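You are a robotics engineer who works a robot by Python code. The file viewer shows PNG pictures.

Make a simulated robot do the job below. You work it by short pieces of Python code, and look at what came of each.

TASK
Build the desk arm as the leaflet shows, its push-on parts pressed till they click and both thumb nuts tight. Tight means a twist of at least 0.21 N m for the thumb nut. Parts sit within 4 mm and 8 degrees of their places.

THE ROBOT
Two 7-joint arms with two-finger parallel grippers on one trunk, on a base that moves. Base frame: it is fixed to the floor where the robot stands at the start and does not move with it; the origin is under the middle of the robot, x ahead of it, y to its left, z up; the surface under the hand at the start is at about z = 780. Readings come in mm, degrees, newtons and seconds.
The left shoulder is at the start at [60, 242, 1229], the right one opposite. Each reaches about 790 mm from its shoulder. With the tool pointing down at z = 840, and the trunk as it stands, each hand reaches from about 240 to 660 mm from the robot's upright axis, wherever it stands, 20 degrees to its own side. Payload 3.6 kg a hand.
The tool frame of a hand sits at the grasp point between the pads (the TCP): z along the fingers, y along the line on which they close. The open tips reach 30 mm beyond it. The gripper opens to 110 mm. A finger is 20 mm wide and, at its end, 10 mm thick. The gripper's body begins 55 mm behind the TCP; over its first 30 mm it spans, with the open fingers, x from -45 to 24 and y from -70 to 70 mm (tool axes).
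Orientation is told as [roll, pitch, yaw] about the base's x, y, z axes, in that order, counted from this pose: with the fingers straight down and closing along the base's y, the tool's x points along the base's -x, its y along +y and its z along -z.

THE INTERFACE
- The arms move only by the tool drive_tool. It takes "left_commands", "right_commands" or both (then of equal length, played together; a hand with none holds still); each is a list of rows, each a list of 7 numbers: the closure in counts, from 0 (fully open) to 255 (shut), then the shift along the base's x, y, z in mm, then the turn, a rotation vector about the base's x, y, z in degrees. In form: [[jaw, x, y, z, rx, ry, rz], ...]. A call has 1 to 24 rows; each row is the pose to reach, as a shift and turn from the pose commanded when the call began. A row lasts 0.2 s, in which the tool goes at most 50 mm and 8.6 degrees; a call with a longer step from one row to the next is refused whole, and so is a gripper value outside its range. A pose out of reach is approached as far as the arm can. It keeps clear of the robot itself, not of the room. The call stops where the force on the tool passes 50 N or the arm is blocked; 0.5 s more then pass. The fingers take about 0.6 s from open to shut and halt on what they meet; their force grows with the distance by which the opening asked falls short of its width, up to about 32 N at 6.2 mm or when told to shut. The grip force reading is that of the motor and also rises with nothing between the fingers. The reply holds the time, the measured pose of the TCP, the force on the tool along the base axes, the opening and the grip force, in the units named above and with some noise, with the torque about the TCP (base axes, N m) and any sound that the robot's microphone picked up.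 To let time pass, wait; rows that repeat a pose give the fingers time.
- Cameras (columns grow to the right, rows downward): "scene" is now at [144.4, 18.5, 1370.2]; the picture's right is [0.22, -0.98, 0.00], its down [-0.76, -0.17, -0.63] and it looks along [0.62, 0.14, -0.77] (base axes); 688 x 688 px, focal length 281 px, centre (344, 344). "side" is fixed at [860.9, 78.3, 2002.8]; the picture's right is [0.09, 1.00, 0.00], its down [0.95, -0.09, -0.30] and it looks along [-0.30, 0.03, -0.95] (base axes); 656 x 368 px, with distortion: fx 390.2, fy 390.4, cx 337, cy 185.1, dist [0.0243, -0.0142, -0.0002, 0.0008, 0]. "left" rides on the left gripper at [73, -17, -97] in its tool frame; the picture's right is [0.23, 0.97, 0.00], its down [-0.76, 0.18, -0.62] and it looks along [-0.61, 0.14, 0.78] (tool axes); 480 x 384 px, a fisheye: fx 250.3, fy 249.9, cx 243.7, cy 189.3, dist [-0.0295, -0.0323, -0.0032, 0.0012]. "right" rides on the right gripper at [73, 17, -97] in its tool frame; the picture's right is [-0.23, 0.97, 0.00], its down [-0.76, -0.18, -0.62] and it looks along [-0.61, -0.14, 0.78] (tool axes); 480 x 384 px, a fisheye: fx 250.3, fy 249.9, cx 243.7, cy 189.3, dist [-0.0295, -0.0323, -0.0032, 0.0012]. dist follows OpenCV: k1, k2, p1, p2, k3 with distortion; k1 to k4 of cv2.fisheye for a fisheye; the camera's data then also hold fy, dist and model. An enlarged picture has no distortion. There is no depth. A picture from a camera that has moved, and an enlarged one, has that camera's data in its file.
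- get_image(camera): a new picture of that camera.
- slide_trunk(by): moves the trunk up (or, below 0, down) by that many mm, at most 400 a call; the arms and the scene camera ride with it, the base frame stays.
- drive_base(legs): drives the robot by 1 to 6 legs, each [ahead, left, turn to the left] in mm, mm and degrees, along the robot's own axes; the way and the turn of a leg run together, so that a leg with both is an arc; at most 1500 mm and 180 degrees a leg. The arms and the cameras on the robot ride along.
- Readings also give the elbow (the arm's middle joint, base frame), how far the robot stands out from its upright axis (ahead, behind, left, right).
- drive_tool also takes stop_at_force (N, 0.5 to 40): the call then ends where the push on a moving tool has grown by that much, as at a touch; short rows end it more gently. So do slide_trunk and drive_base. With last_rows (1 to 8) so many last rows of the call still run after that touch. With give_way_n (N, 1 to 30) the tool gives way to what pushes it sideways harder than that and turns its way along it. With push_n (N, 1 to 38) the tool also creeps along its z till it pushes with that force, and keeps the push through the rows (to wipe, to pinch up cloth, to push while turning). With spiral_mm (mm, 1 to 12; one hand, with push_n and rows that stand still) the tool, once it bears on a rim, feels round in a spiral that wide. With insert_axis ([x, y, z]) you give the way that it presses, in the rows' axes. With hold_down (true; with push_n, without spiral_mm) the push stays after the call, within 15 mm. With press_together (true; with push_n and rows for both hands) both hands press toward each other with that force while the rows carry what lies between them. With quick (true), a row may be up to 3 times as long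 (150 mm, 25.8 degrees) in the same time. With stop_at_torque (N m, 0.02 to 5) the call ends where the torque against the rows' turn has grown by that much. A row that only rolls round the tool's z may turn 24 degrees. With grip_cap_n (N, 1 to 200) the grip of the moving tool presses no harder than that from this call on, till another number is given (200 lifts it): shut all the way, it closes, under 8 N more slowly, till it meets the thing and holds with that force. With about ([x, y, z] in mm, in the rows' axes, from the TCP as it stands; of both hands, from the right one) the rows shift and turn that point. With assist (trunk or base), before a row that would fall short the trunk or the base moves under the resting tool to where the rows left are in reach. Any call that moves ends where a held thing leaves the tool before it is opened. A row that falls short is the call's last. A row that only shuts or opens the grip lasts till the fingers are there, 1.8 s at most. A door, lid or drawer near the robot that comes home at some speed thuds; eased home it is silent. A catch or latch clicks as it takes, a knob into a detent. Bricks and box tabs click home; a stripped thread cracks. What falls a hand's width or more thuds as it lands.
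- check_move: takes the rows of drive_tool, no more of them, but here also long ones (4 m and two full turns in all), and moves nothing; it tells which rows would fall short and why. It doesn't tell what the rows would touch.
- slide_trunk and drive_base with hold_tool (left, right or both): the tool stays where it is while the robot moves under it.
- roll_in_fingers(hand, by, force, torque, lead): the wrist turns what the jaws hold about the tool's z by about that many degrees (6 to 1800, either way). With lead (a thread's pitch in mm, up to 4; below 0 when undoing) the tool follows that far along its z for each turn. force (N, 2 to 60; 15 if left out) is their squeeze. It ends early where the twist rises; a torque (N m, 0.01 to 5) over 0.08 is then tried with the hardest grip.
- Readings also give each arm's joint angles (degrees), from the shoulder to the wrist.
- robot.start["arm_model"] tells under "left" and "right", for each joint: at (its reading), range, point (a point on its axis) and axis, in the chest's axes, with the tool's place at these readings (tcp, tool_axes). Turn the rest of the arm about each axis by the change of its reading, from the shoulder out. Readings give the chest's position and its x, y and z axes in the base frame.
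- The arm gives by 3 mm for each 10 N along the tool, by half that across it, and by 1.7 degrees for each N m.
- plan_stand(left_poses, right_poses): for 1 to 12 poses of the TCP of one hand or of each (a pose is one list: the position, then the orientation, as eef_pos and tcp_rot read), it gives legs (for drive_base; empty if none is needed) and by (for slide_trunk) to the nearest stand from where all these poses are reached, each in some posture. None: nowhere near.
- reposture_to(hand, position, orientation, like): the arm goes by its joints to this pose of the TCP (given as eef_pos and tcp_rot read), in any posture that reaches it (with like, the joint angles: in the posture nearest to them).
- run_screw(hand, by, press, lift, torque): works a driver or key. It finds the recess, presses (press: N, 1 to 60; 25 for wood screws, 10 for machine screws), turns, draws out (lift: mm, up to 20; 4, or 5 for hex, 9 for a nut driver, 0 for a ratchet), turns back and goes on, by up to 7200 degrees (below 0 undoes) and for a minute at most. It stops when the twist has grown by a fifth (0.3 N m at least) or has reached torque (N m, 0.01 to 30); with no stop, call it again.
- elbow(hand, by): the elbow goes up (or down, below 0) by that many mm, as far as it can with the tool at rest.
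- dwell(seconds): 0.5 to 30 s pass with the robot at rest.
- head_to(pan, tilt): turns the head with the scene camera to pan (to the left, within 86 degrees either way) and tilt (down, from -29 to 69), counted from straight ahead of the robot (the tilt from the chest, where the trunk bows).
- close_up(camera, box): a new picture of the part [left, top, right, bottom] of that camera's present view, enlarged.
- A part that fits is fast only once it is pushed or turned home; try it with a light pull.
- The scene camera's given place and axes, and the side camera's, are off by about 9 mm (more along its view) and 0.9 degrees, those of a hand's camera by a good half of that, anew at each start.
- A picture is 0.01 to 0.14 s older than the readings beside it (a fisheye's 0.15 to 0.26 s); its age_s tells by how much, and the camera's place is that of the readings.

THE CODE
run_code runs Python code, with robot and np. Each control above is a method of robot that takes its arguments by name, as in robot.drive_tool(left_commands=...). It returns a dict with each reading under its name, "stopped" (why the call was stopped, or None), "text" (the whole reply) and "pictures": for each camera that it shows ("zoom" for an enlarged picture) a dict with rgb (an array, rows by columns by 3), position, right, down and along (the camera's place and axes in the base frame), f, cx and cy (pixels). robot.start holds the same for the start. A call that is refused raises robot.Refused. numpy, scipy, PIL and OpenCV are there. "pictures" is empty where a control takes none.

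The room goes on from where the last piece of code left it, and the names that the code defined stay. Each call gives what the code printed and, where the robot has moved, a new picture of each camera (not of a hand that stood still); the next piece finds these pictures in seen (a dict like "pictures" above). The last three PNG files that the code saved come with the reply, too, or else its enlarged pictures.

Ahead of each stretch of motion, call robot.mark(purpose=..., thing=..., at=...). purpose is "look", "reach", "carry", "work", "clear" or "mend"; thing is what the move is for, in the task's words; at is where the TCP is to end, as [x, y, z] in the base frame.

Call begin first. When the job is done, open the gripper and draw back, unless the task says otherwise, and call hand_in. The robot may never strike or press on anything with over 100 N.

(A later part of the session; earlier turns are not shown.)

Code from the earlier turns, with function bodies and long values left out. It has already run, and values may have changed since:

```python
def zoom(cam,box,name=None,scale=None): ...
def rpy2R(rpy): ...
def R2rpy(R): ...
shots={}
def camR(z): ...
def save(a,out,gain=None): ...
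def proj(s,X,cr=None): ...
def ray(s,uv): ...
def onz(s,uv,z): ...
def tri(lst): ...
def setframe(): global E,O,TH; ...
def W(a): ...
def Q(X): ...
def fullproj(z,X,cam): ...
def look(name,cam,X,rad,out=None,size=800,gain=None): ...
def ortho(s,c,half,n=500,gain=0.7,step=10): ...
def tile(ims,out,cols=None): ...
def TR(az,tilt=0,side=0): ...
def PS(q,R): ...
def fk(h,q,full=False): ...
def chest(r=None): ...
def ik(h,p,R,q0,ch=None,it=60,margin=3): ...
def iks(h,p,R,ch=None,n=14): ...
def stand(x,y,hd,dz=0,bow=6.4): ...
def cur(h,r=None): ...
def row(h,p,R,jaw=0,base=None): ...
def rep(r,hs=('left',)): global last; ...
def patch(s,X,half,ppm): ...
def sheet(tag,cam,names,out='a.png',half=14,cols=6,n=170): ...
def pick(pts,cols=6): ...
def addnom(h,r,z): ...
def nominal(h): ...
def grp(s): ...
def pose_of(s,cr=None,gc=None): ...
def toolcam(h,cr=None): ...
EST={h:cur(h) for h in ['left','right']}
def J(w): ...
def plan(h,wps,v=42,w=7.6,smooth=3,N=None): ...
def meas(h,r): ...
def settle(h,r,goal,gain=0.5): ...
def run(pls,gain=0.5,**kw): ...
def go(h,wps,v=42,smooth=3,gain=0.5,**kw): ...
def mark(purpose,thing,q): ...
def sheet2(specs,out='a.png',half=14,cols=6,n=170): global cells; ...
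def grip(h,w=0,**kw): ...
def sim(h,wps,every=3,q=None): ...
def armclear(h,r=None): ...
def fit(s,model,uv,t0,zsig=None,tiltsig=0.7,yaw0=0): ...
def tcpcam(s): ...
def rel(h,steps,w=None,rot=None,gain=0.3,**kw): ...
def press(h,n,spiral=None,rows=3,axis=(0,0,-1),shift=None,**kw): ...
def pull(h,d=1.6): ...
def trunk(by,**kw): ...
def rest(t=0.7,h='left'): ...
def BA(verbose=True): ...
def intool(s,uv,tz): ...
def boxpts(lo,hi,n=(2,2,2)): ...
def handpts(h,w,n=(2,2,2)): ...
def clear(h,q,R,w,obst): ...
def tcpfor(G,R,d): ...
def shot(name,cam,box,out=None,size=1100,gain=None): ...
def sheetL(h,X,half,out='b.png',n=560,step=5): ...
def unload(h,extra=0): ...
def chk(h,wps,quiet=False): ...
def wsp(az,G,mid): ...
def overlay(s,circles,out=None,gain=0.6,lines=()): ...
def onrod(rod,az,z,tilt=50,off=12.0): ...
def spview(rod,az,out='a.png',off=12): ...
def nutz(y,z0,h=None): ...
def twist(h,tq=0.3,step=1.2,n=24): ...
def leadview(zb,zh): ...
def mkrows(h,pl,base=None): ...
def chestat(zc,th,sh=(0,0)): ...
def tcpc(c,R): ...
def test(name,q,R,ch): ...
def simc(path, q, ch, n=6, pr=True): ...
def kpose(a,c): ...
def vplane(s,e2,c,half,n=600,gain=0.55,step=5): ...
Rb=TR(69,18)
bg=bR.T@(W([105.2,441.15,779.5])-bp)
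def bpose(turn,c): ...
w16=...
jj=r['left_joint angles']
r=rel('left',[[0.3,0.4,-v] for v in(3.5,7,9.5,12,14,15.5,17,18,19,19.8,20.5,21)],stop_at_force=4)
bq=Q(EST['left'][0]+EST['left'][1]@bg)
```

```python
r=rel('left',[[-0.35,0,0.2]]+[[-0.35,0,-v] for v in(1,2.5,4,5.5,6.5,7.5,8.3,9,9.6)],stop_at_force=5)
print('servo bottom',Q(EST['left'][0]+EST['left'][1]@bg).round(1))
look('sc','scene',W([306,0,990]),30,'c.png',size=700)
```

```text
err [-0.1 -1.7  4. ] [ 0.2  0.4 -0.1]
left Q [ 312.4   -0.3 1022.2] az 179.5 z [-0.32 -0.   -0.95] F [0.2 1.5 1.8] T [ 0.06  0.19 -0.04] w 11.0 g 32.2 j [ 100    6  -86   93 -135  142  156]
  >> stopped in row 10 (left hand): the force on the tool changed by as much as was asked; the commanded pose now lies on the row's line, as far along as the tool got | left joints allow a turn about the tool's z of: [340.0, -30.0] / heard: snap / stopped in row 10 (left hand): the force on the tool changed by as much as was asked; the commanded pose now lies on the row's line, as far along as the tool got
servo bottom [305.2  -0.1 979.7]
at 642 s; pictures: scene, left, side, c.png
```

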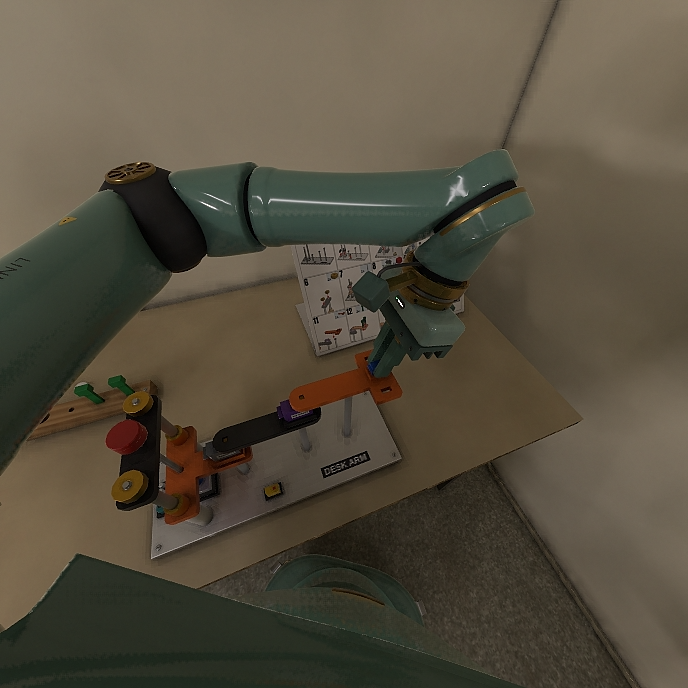

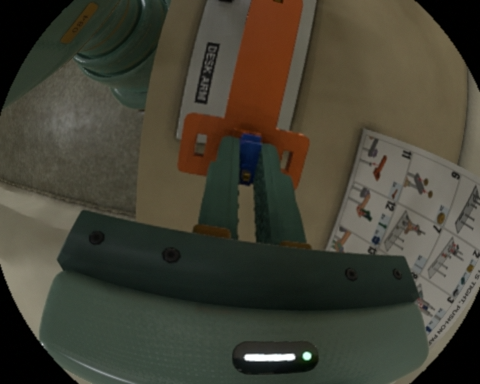

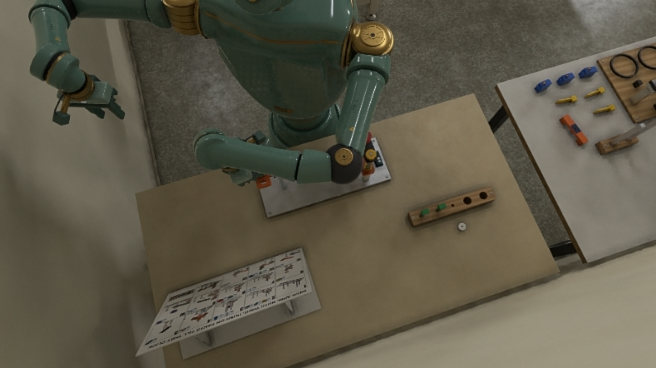

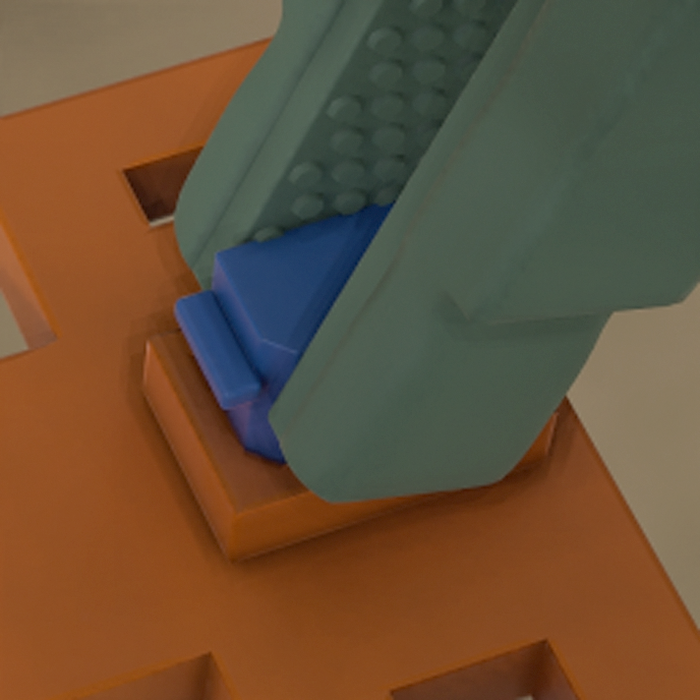

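```python
look('g1','side',W([-165,240,830]),75,'a.png',size=1300)
look('lf','right',W([400,230,820]),70,size=900)
tile([ortho('g1',[-150,225,850],50,700,step=10),ortho('g1',[-150,225,807],50,700,step=10)],'b.png')
look('g2','scene',W([-150,225,830]),50,'c.png',size=900)
```

```text
at 642 s; pictures: a.png, b.png, c.png
```

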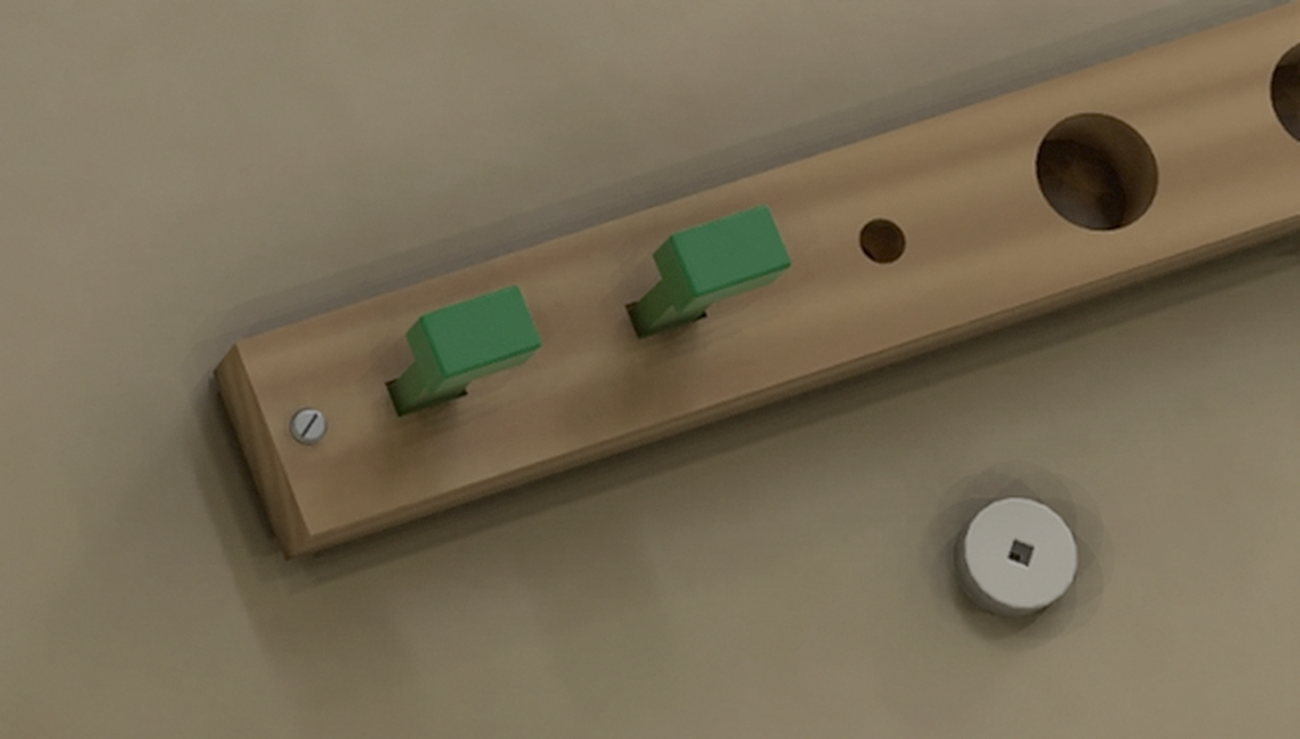

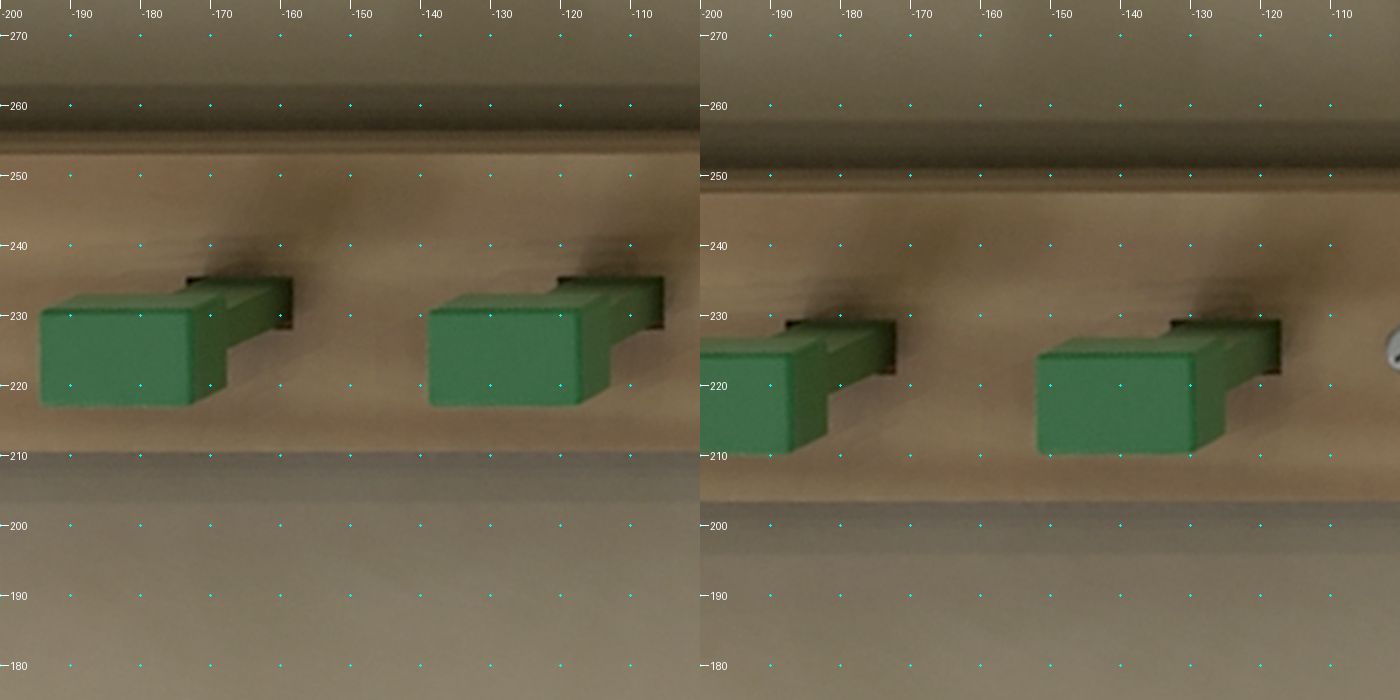

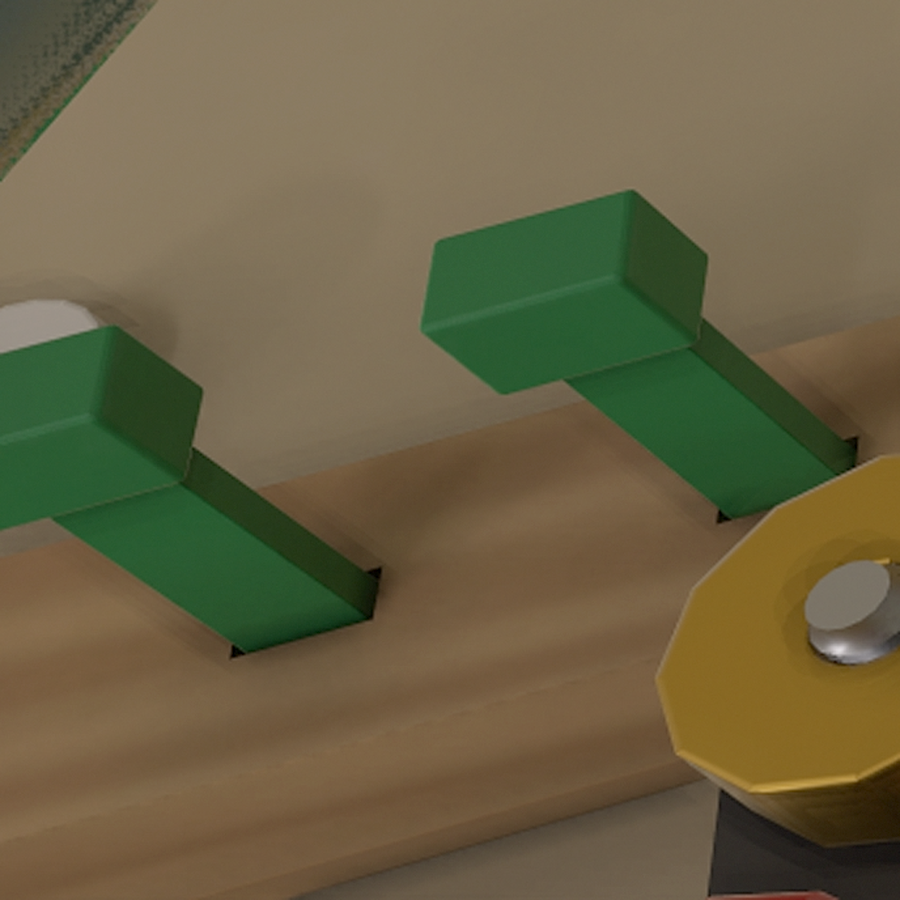

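```python
k1=shots['g1']['img'].shape[1]/1300; k2=shots['g2']['img'].shape[1]/900
for a_,b_ in[((420,318),(619,275)),((517,286),(421,330)),((541,345),(437,241)),((444,378),(634,189))]:
    print(Q(tri([('g1',(a_[0]*k1,a_[1]*k1)),('g2',(b_[0]*k2,b_[1]*k2))])).round(1))
G1=np.array([-125,225.4,878.0])
p0=Q(EST['left'][0])
w17=[(p0+[4,0,32],TR(178,16),28,22),([230,100,1055],TR(150,6),32),([40,215,980],TR(112,0),38),(G1+[8,0,45],TR(90),38),(G1+[0,0,28],TR(90),38,14)]
ok=chk('left',w17); q=sim('left',w17,3)
if ok:
    mark('clear','blue servo',p0+[4,0,32]); grip('left',26)
    mark('reach','green finger',G1)
    go('left',w17); rest(0.8)
    look('held','left',W([-125,225,850]),40,'a.png',size=800); print('tcp',Q(tcpcam('held')[0]).round(1))
    look('s1','scene',W([305,0,985]),55,'c.png',size=1000); look('s2','side',W([305,0,985]),50,size=1100)
    tile([ortho('held',[-125,225,861],22,500,step=5),ortho('held',[-125,225,807],22,500,step=5),ortho('s1',[305,0,978.5],45,500,step=5),ortho('s2',[305,0,978.5],45,500,step=5)],'b.png',2)
```

```text
[-114.5  218.9  859.5]
[-135.8  218.7  859.2]
[-135.8  231.7  859.4]
[-114.5  232.   859.2]
left 19 rows: every row is in reach
0 [ 313.   -0. 1029.] [ 100.    7.  -86.   93. -135.  142.  155.] e0.000 [ 107.  115. 1188.]
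3 [ 285.   36. 1054.] [ 104.   16.  -84.  101. -133.  138.  144.] e0.000 [  59.  137. 1206.]
6 [ 215.  107. 1047.] [ 103.   37.  -85.  112. -130.  127.  120.] e0.000 [ -49.  159. 1202.]
9 [ 119.  167. 1011.] [ 101.   58.  -88.  117. -128.  116.   91.] e0.000 [-163.  141. 1187.]
12 [ 18. 214. 972.] [  99.   75.  -93.  114. -125.  106.   57.] e0.000 [-245.   95. 1176.]
15 [-90. 224. 931.] [  95.   90.  -97.  112. -123.   96.   29.] e0.000 [-304.   36. 1173.]
18 [-125.  225.  906.] [  93.   94. -100.  110. -121.   89.   22.] e0.000 [-315.   21. 1173.]
   err [-0.  -1.1  0.2] [-0.1 -0.5 -0.1]
left Q [ 312.3   -1.5 1022.4] az 179.5 z [-0.31 -0.   -0.95] F [-0.2 -0.3  0. ] T [ 0.    0.01 -0.01] w 25.9 g 0.0 j [  99    7  -86   94 -135  141  156]
  >> None | left joints allow a turn about the tool's z of: [340.0, -30.0]
   err [ 0.8  1.6 -0.6] [-0.1  0.2  0.2]
left Q [-124.2  227.   905.4] az 90.2 z [-0. -0. -1.] F [-0.4  0.3 -0.1] T [-0.01 -0.06  0.  ] w 37.7 g 0.1 j [  89   93  -96  109 -121   90   23]
  >> None | left joints allow a turn about the tool's z of: [190.0, -150.0]
   err [0.8 1.  0. ] [-0.1  0.1  0.1]
left Q [-123.8  227.2  905.7] az 90.2 z [-0. -0. -1.] F [0.7 0.1 0.4] T [-0.02 -0.04  0.  ] w 37.7 g 0.0 j [  90   93  -96  109 -121   90   23]
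tcp [-124.1  226.8  905.7]
at 648 s; pictures: scene, left, side, a.png, c.png, b.png
```

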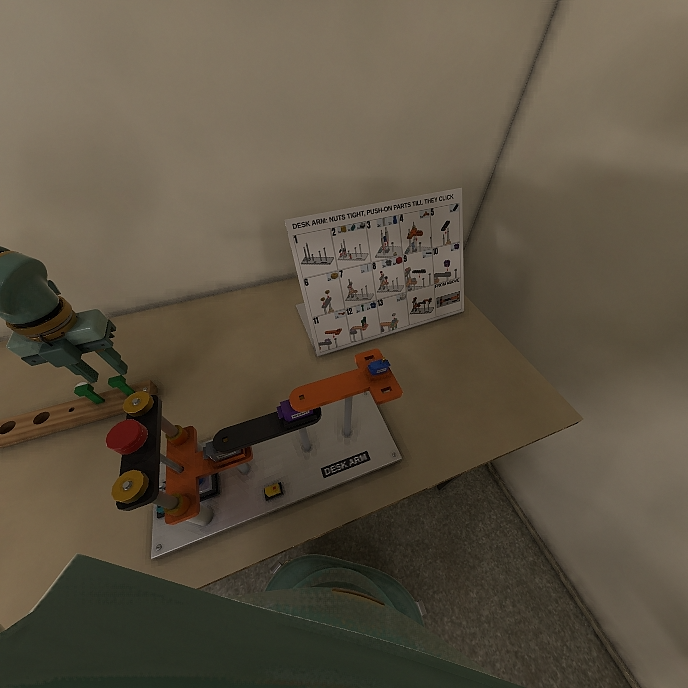

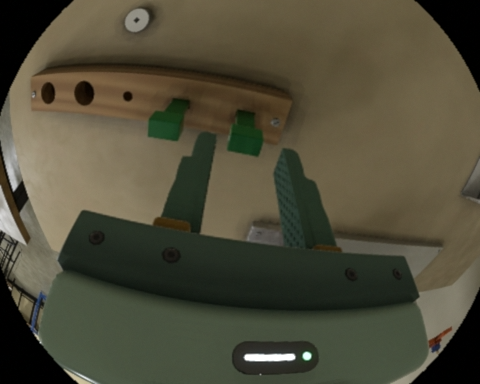

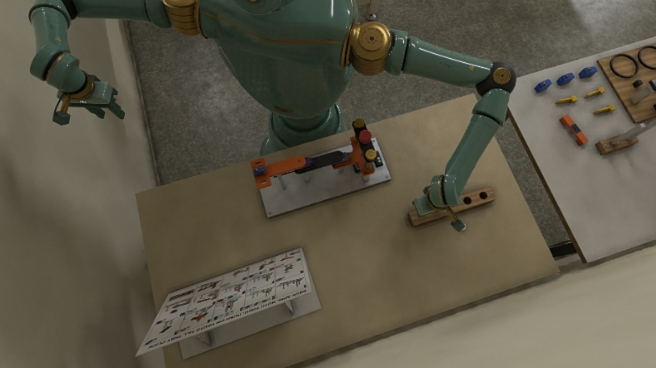

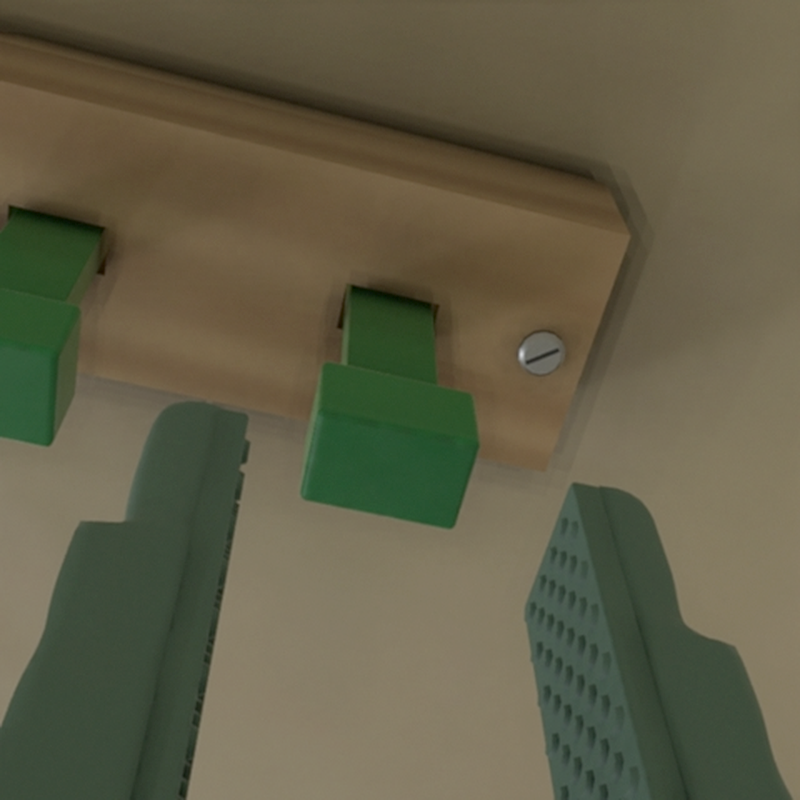

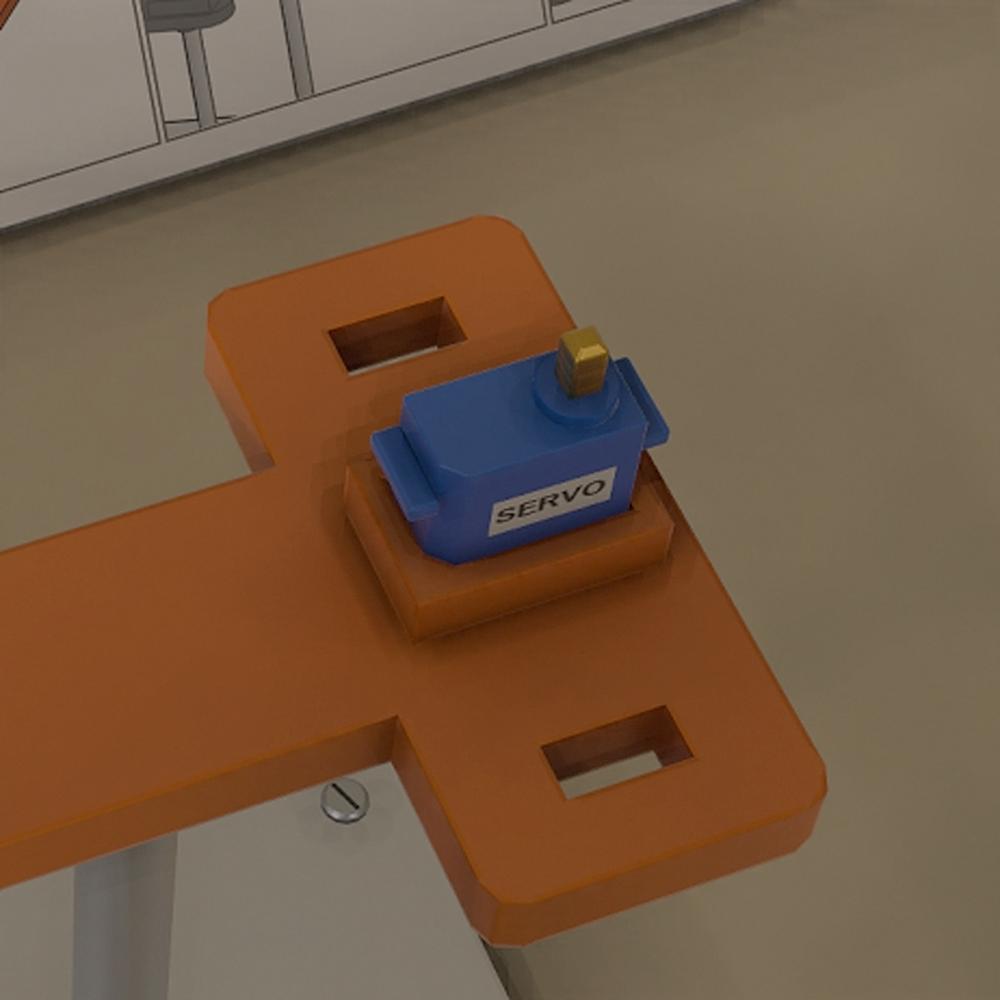

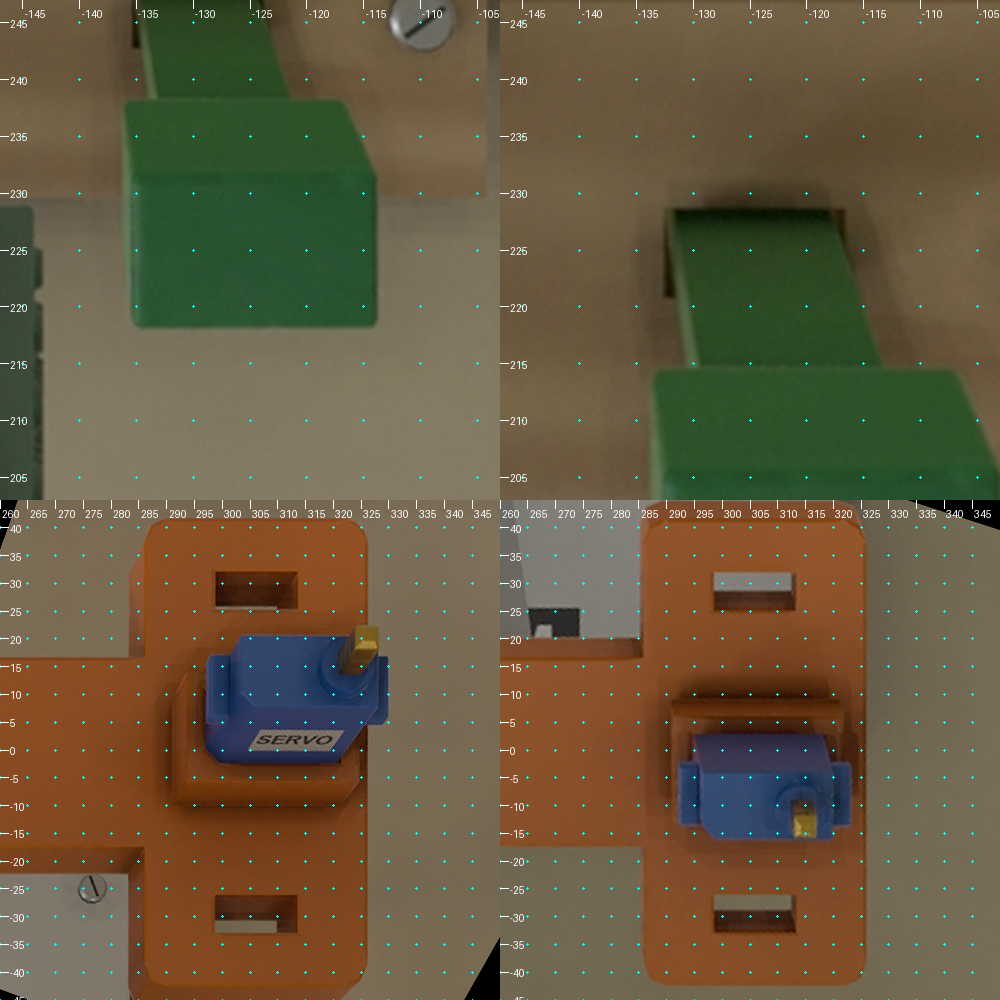

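```python
G1=np.array([-124.8,225.0,877.5])
go('left',[(G1+[0,0,8],TR(90),34,14),(G1,TR(90),31,6)]); grip('left',0)
look('held','left',W([-125,225,845]),35,'a.png',size=800); print('tcp',Q(tcpcam('held')[0]).round(1)); gp,gR=EST['left']
tile([ortho('held',[-125,225,860],22,500,step=5),ortho('held',[-125,225,807],22,500,step=5)],'b.png',2)
```

```text
err [-0.1  0.4 -0.7] [-0.3 -0.3 -0. ]
left Q [-124.9  225.4  876.8] az 90.0 z [ 0.01 -0.01 -1.  ] F [ 0.3 -0.6 -0.2] T [ 0.   -0.04  0.03] w 31.6 g 0.1 j [  86   92  -99  108 -120   83   25]
  >> None | left joints allow a turn about the tool's z of: [190.0, -140.0]
   err [-0.3 -0.4  0.1] [-0.2 -0.1 -0. ]
left Q [-125.2  224.8  877.3] az 90.0 z [ 0.01 -0.01 -1.  ] F [0.4 0.1 1.1] T [ 0.04  0.02 -0.02] w 20.9 g 32.0 j [  86   92  -99  108 -120   83   25]
  >> None | left joints allow a turn about the tool's z of: [190.0, -140.0]
tcp [-125.   225.1  877.2]
at 650 s; pictures: scene, left, side, a.png, b.png
```

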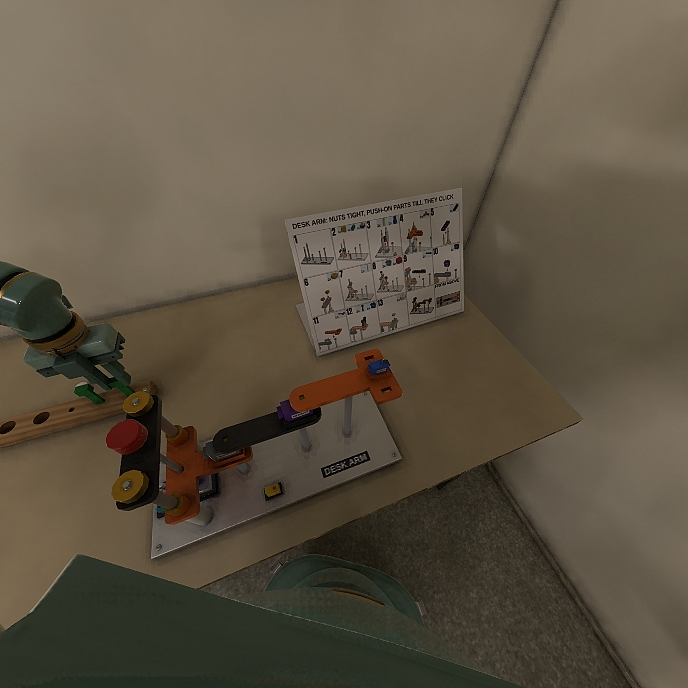

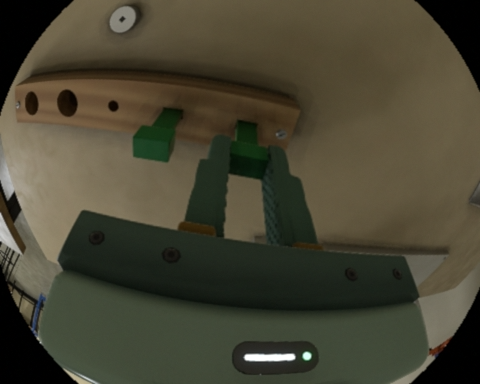

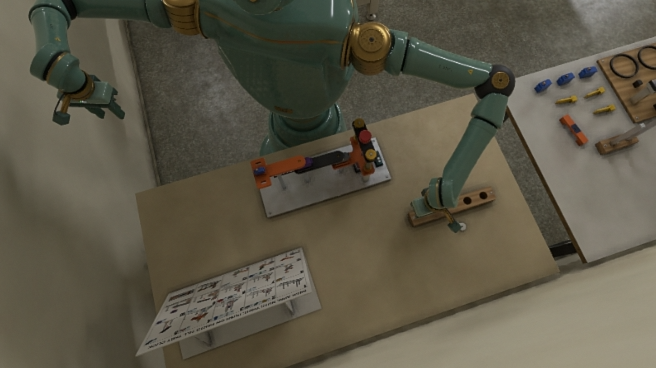

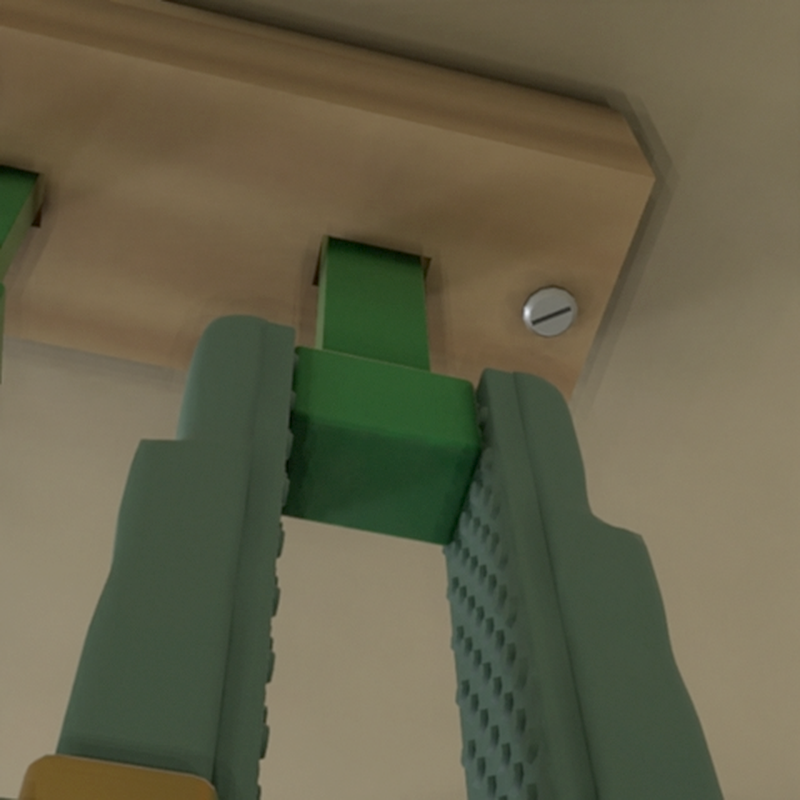

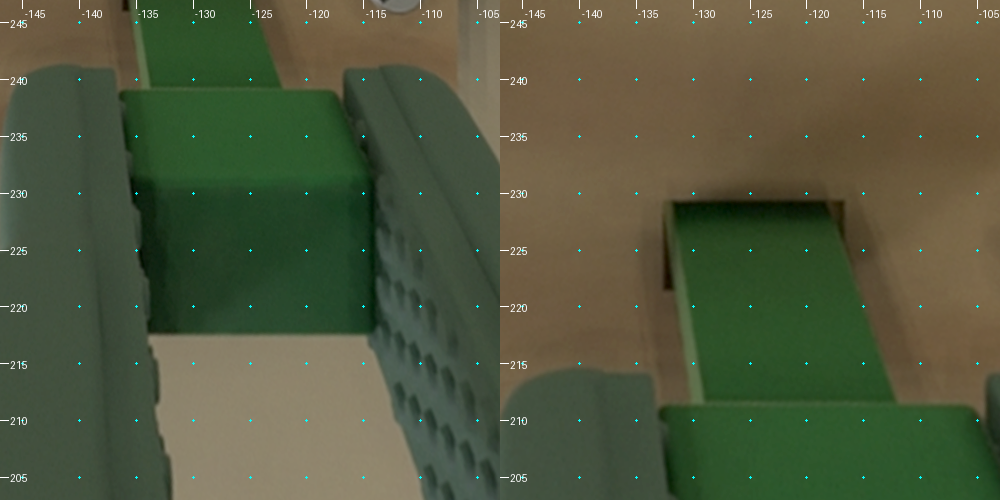

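```python
gq=Q(gp)
def gpose(c): return np.array(c,float),gR
w18=[(gq+[0,0,18],gR,None,12),(gq+[0,0,45],gR,None,22),([-20,205,1020],gR),([200,110,1098],gR),([305.9,30,1100],gR),([305.9,28.6,1088],gR,None,12)]
ok=chk('left',w18); q=sim('left',w18+[([305.9,28.6,1012],gR)],4)
if ok:
    mark('carry','green finger',[305.9,28.6,1012])
    go('left',w18); armclear('left'); rest(0.8)
    look('held','left',W([306,29,1005]),42,'a.png',size=900); tc=Q(tcpcam('held')[0]); print('tcp',tc.round(1))
    look('sc','scene',W([306,29,995]),30,'c.png',size=900)
```

```text
left 19 rows: every row is in reach
0 [-125.  225.  881.] [  87.   92.  -98.  108. -120.   83.   25.] e0.000 [-311.   27. 1171.]
4 [-92. 219. 953.] [  93.   92.  -90.  114. -123.  101.   23.] e0.000 [-309.   30. 1176.]
8 [  34.  182. 1039.] [ 101.   74.  -83.  120. -126.  121.   37.] e0.000 [-241.   99. 1186.]
12 [ 174.  120. 1088.] [ 105.   47.  -79.  115. -125.  128.   57.] e0.000 [-106.  154. 1210.]
16 [ 294.   38. 1096.] [ 105.   21.  -77.  105. -127.  129.   72.] e0.000 [  33.  145. 1216.]
20 [ 306.   29. 1012.] [  95.   19.  -81.  107. -133.  122.   78.] e0.001 [  43.  144. 1160.]
   err [1.4 0.7 0.7] [-0. -0. -0.]
left Q [ 307.3   29.3 1088.7] az 90.0 z [ 0. -0. -1.] F [ 0.1  0.5 -0.3] T [-0.02  0.01  0.01] w 20.9 g 32.1 j [ 105   19  -79  103 -125  126   74]
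  >> None | left joints allow a turn about the tool's z of: [250.0, -120.0]
elbow [  43.  141. 1219.] wrist [ 307.   29. 1280.] forearm axis to rods [290. 237.]
   err [0.8 1.  0.5] [ 0.1 -0.  -0. ]
left Q [ 307.4   29.9 1088.8] az 90.0 z [ 0. -0. -1.] F [-0.4  0.5 -1. ] T [ 0.01 -0.01  0.02] w 20.9 g 31.9 j [ 105   19  -79  104 -125  126   74]
tcp [ 307.1   29.5 1088.6]
at 655 s; pictures: scene, left, side, a.png, c.png
```

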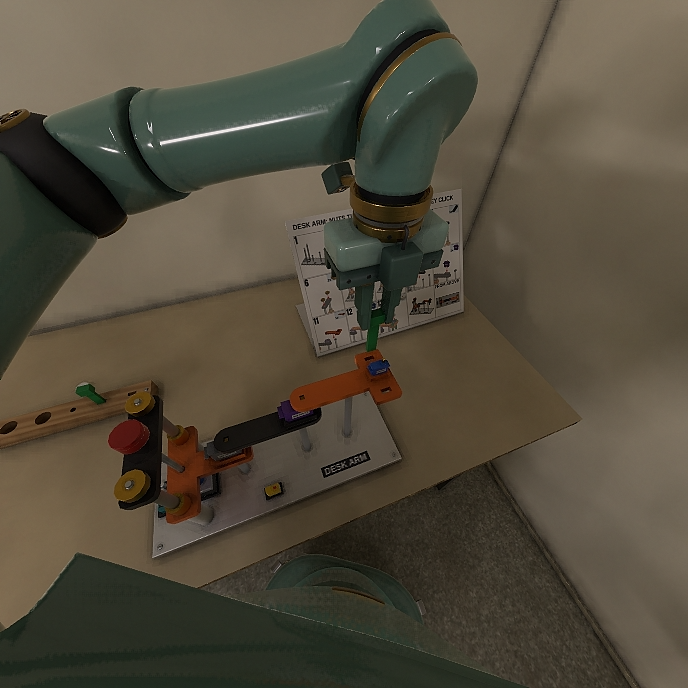

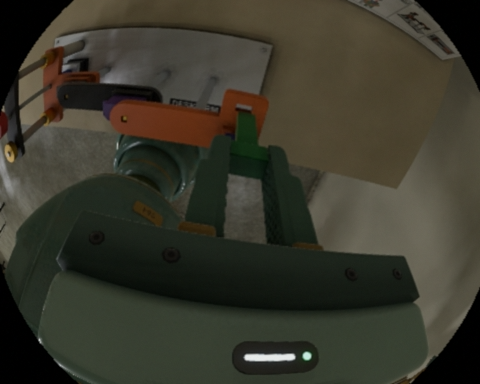

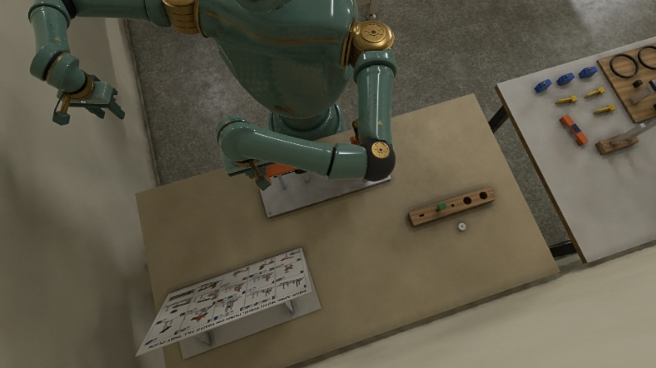

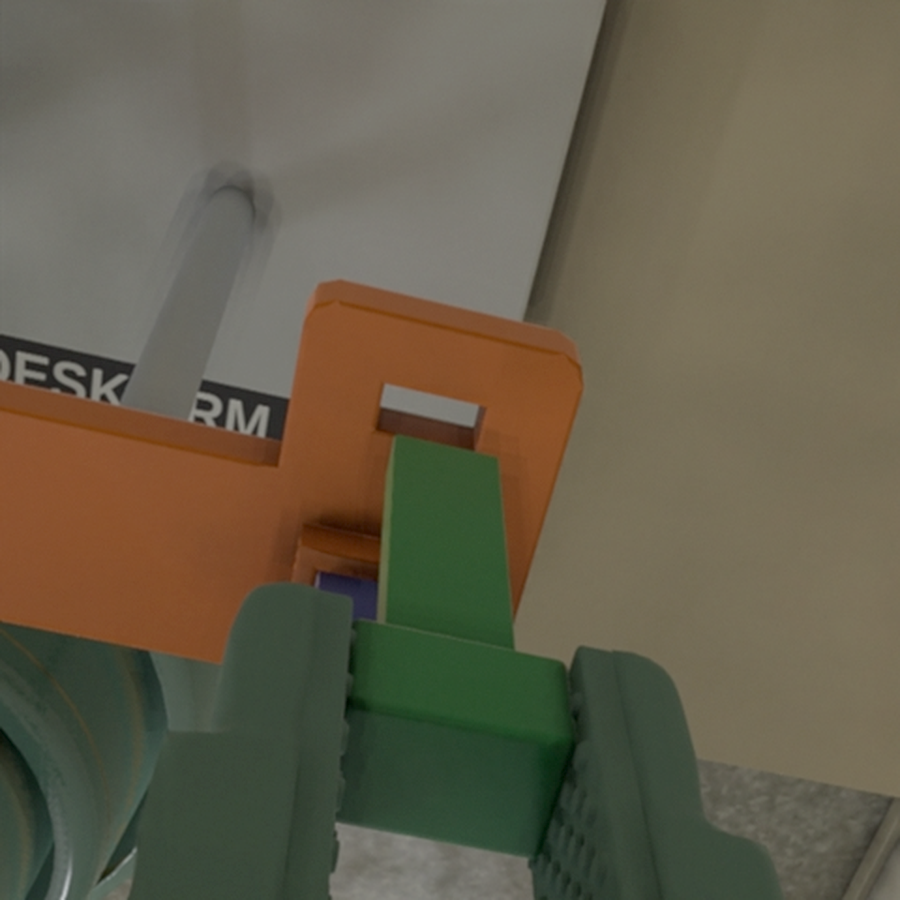

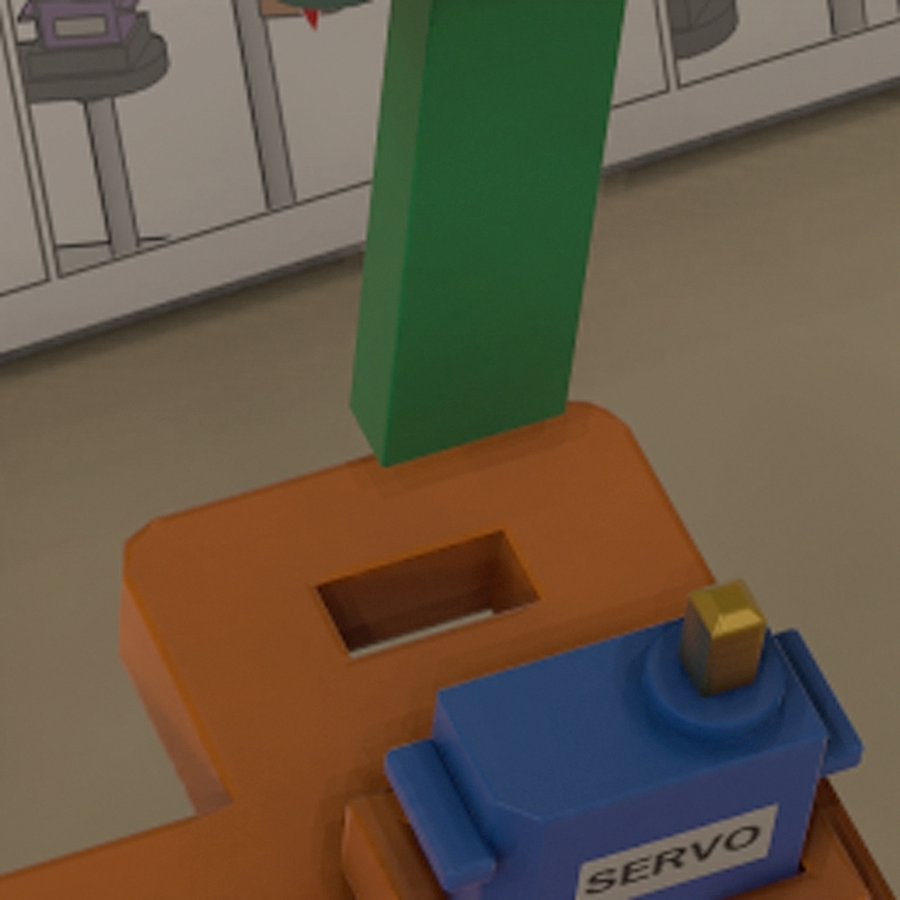

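```python
k1=shots['held']['img'].shape[1]/900; k2=shots['sc']['img'].shape[1]/900
A=Q(tri([('held',(395*k1,435*k1)),('sc',(350*k2,404*k2))])); B=Q(tri([('held',(383*k1,383*k1)),('sc',(315*k2,586*k2))])); print(A.round(2),B.round(2))
zt=A[2]+978.5-B[2]
tile([ortho('held',[306,29,A[2]],14,450,step=2),ortho('held',[306,29,B[2]],14,450,step=2),ortho('sc',[306,29,A[2]],14,450,step=2),ortho('sc',[306,29,B[2]],14,450,step=2)],'b.png',2)
```

```text
[300.4   32.67 998.37] [298.66  32.03 978.52]
at 655 s; pictures: b.png
```

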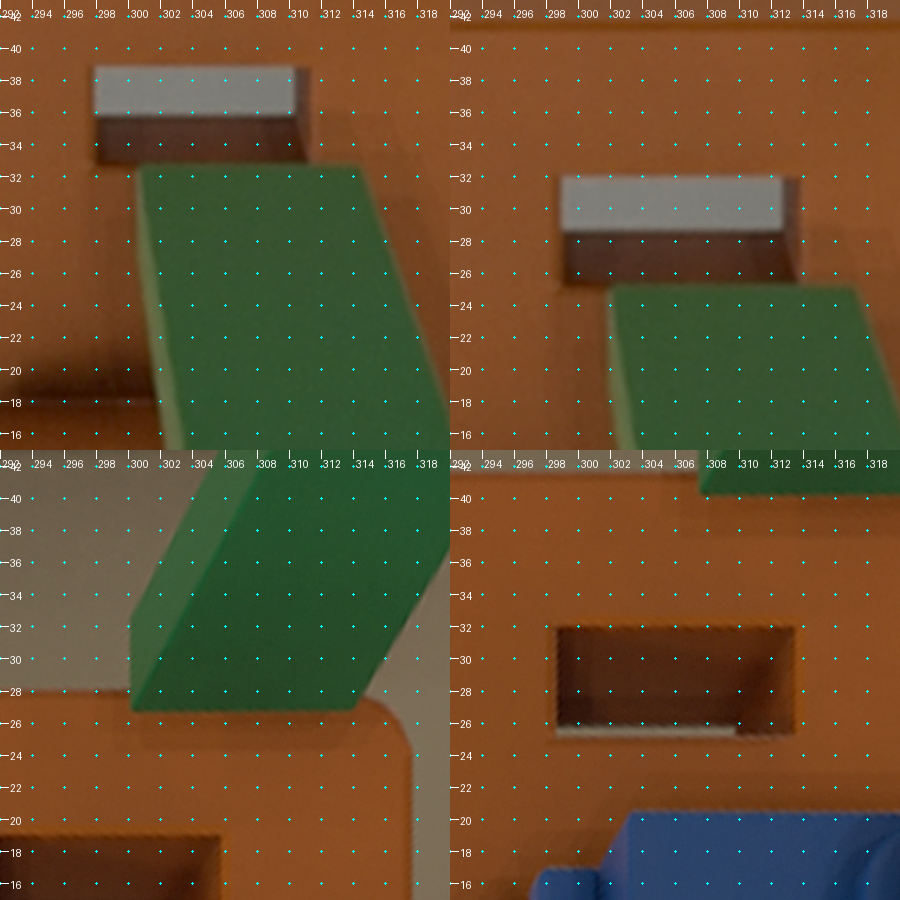

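```python
def gsheet(y,zt):
    look('held','left',W([306,y,zt]),22,size=800); look('sc','scene',W([306,y,zt]),18,size=800)
    tile([ortho('held',[306,y,zt],14,450,step=2),ortho('held',[306,y,978.5],14,450,step=2),ortho('sc',[306,y,zt],14,450,step=2),ortho('sc',[306,y,978.5],14,450,step=2)],'b.png',2)
mark('work','green finger',[306,28.6,1012])
r=rel('left',[[-0.6,-0.6,-6],[-1.1,-1.1,-12],[-1.15,-1.15,-15.5],[-1.15,-1.15,-16.5],[-1.15,-1.15,-16.5],[-1.15,-1.15,-16.5]],gain=0.6)
gsheet(29,Q(EST['left'][0])[2]-90.2)
```

```text
err [-1.7 -1.8 -0.7] [ 0. -0. -0.]
left Q [ 304.2   26.6 1071.4] az 90.0 z [ 0. -0. -1.] F [-0.9 -0.3 -0.1] T [ 0.01 -0.    0.01] w 20.9 g 32.1 j [ 103   19  -80  106 -126  124   76]
  >> None | left joints allow a turn about the tool's z of: [250.0, -120.0]
at 656 s; pictures: scene, left, side, b.png
```

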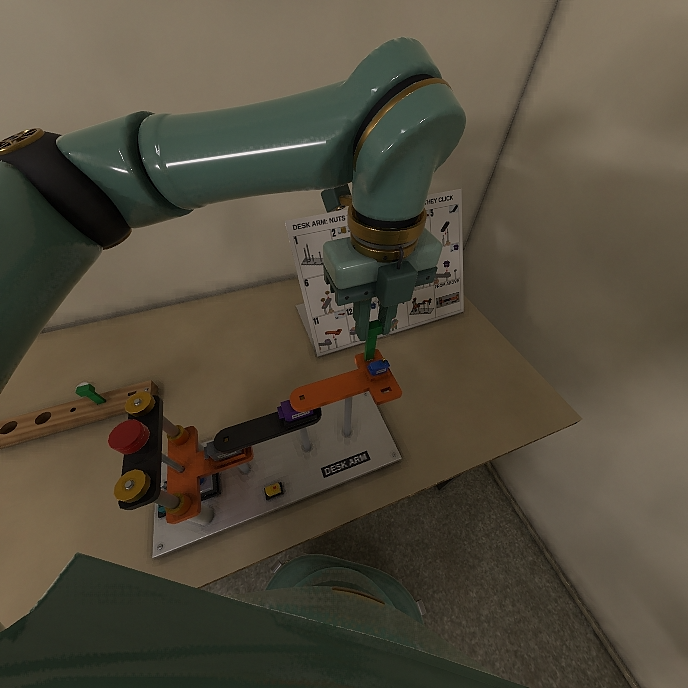

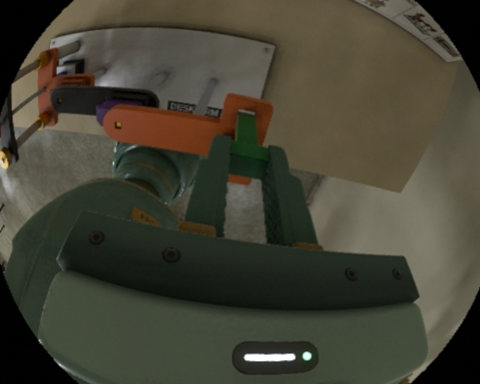

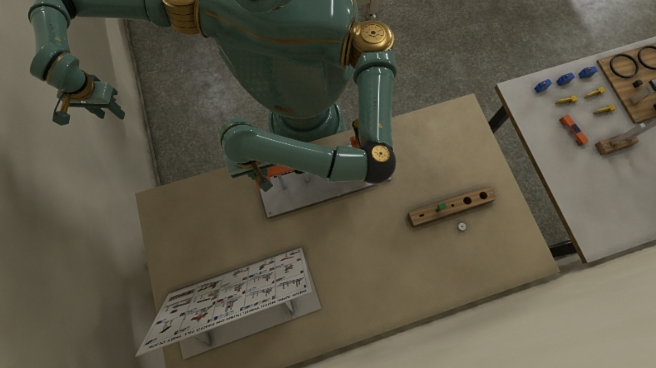

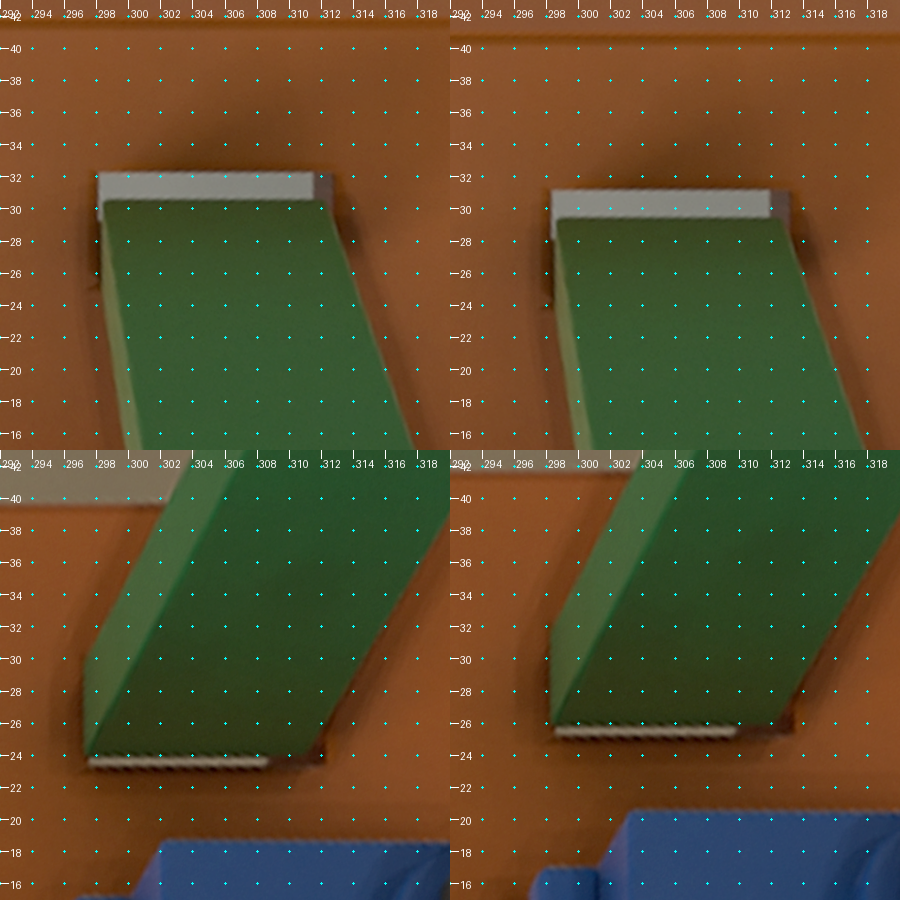

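```python
rest(0.7)
gsheet(29,Q(EST['left'][0])[2]-90.2); print(Q(EST['left'][0]))
```

```text
err [-0.6 -0.7 -0.3] [ 0. -0. -0.]
left Q [ 304.3   26.6 1071.4] az 90.0 z [ 0. -0. -1.] F [-0.1 -0.3  0. ] T [-0.01  0.02  0.02] w 20.9 g 32.4 j [ 103   19  -80  105 -126  124   76]
[ 304.58   26.9  1071.52]
at 657 s; pictures: scene, side, b.png
```

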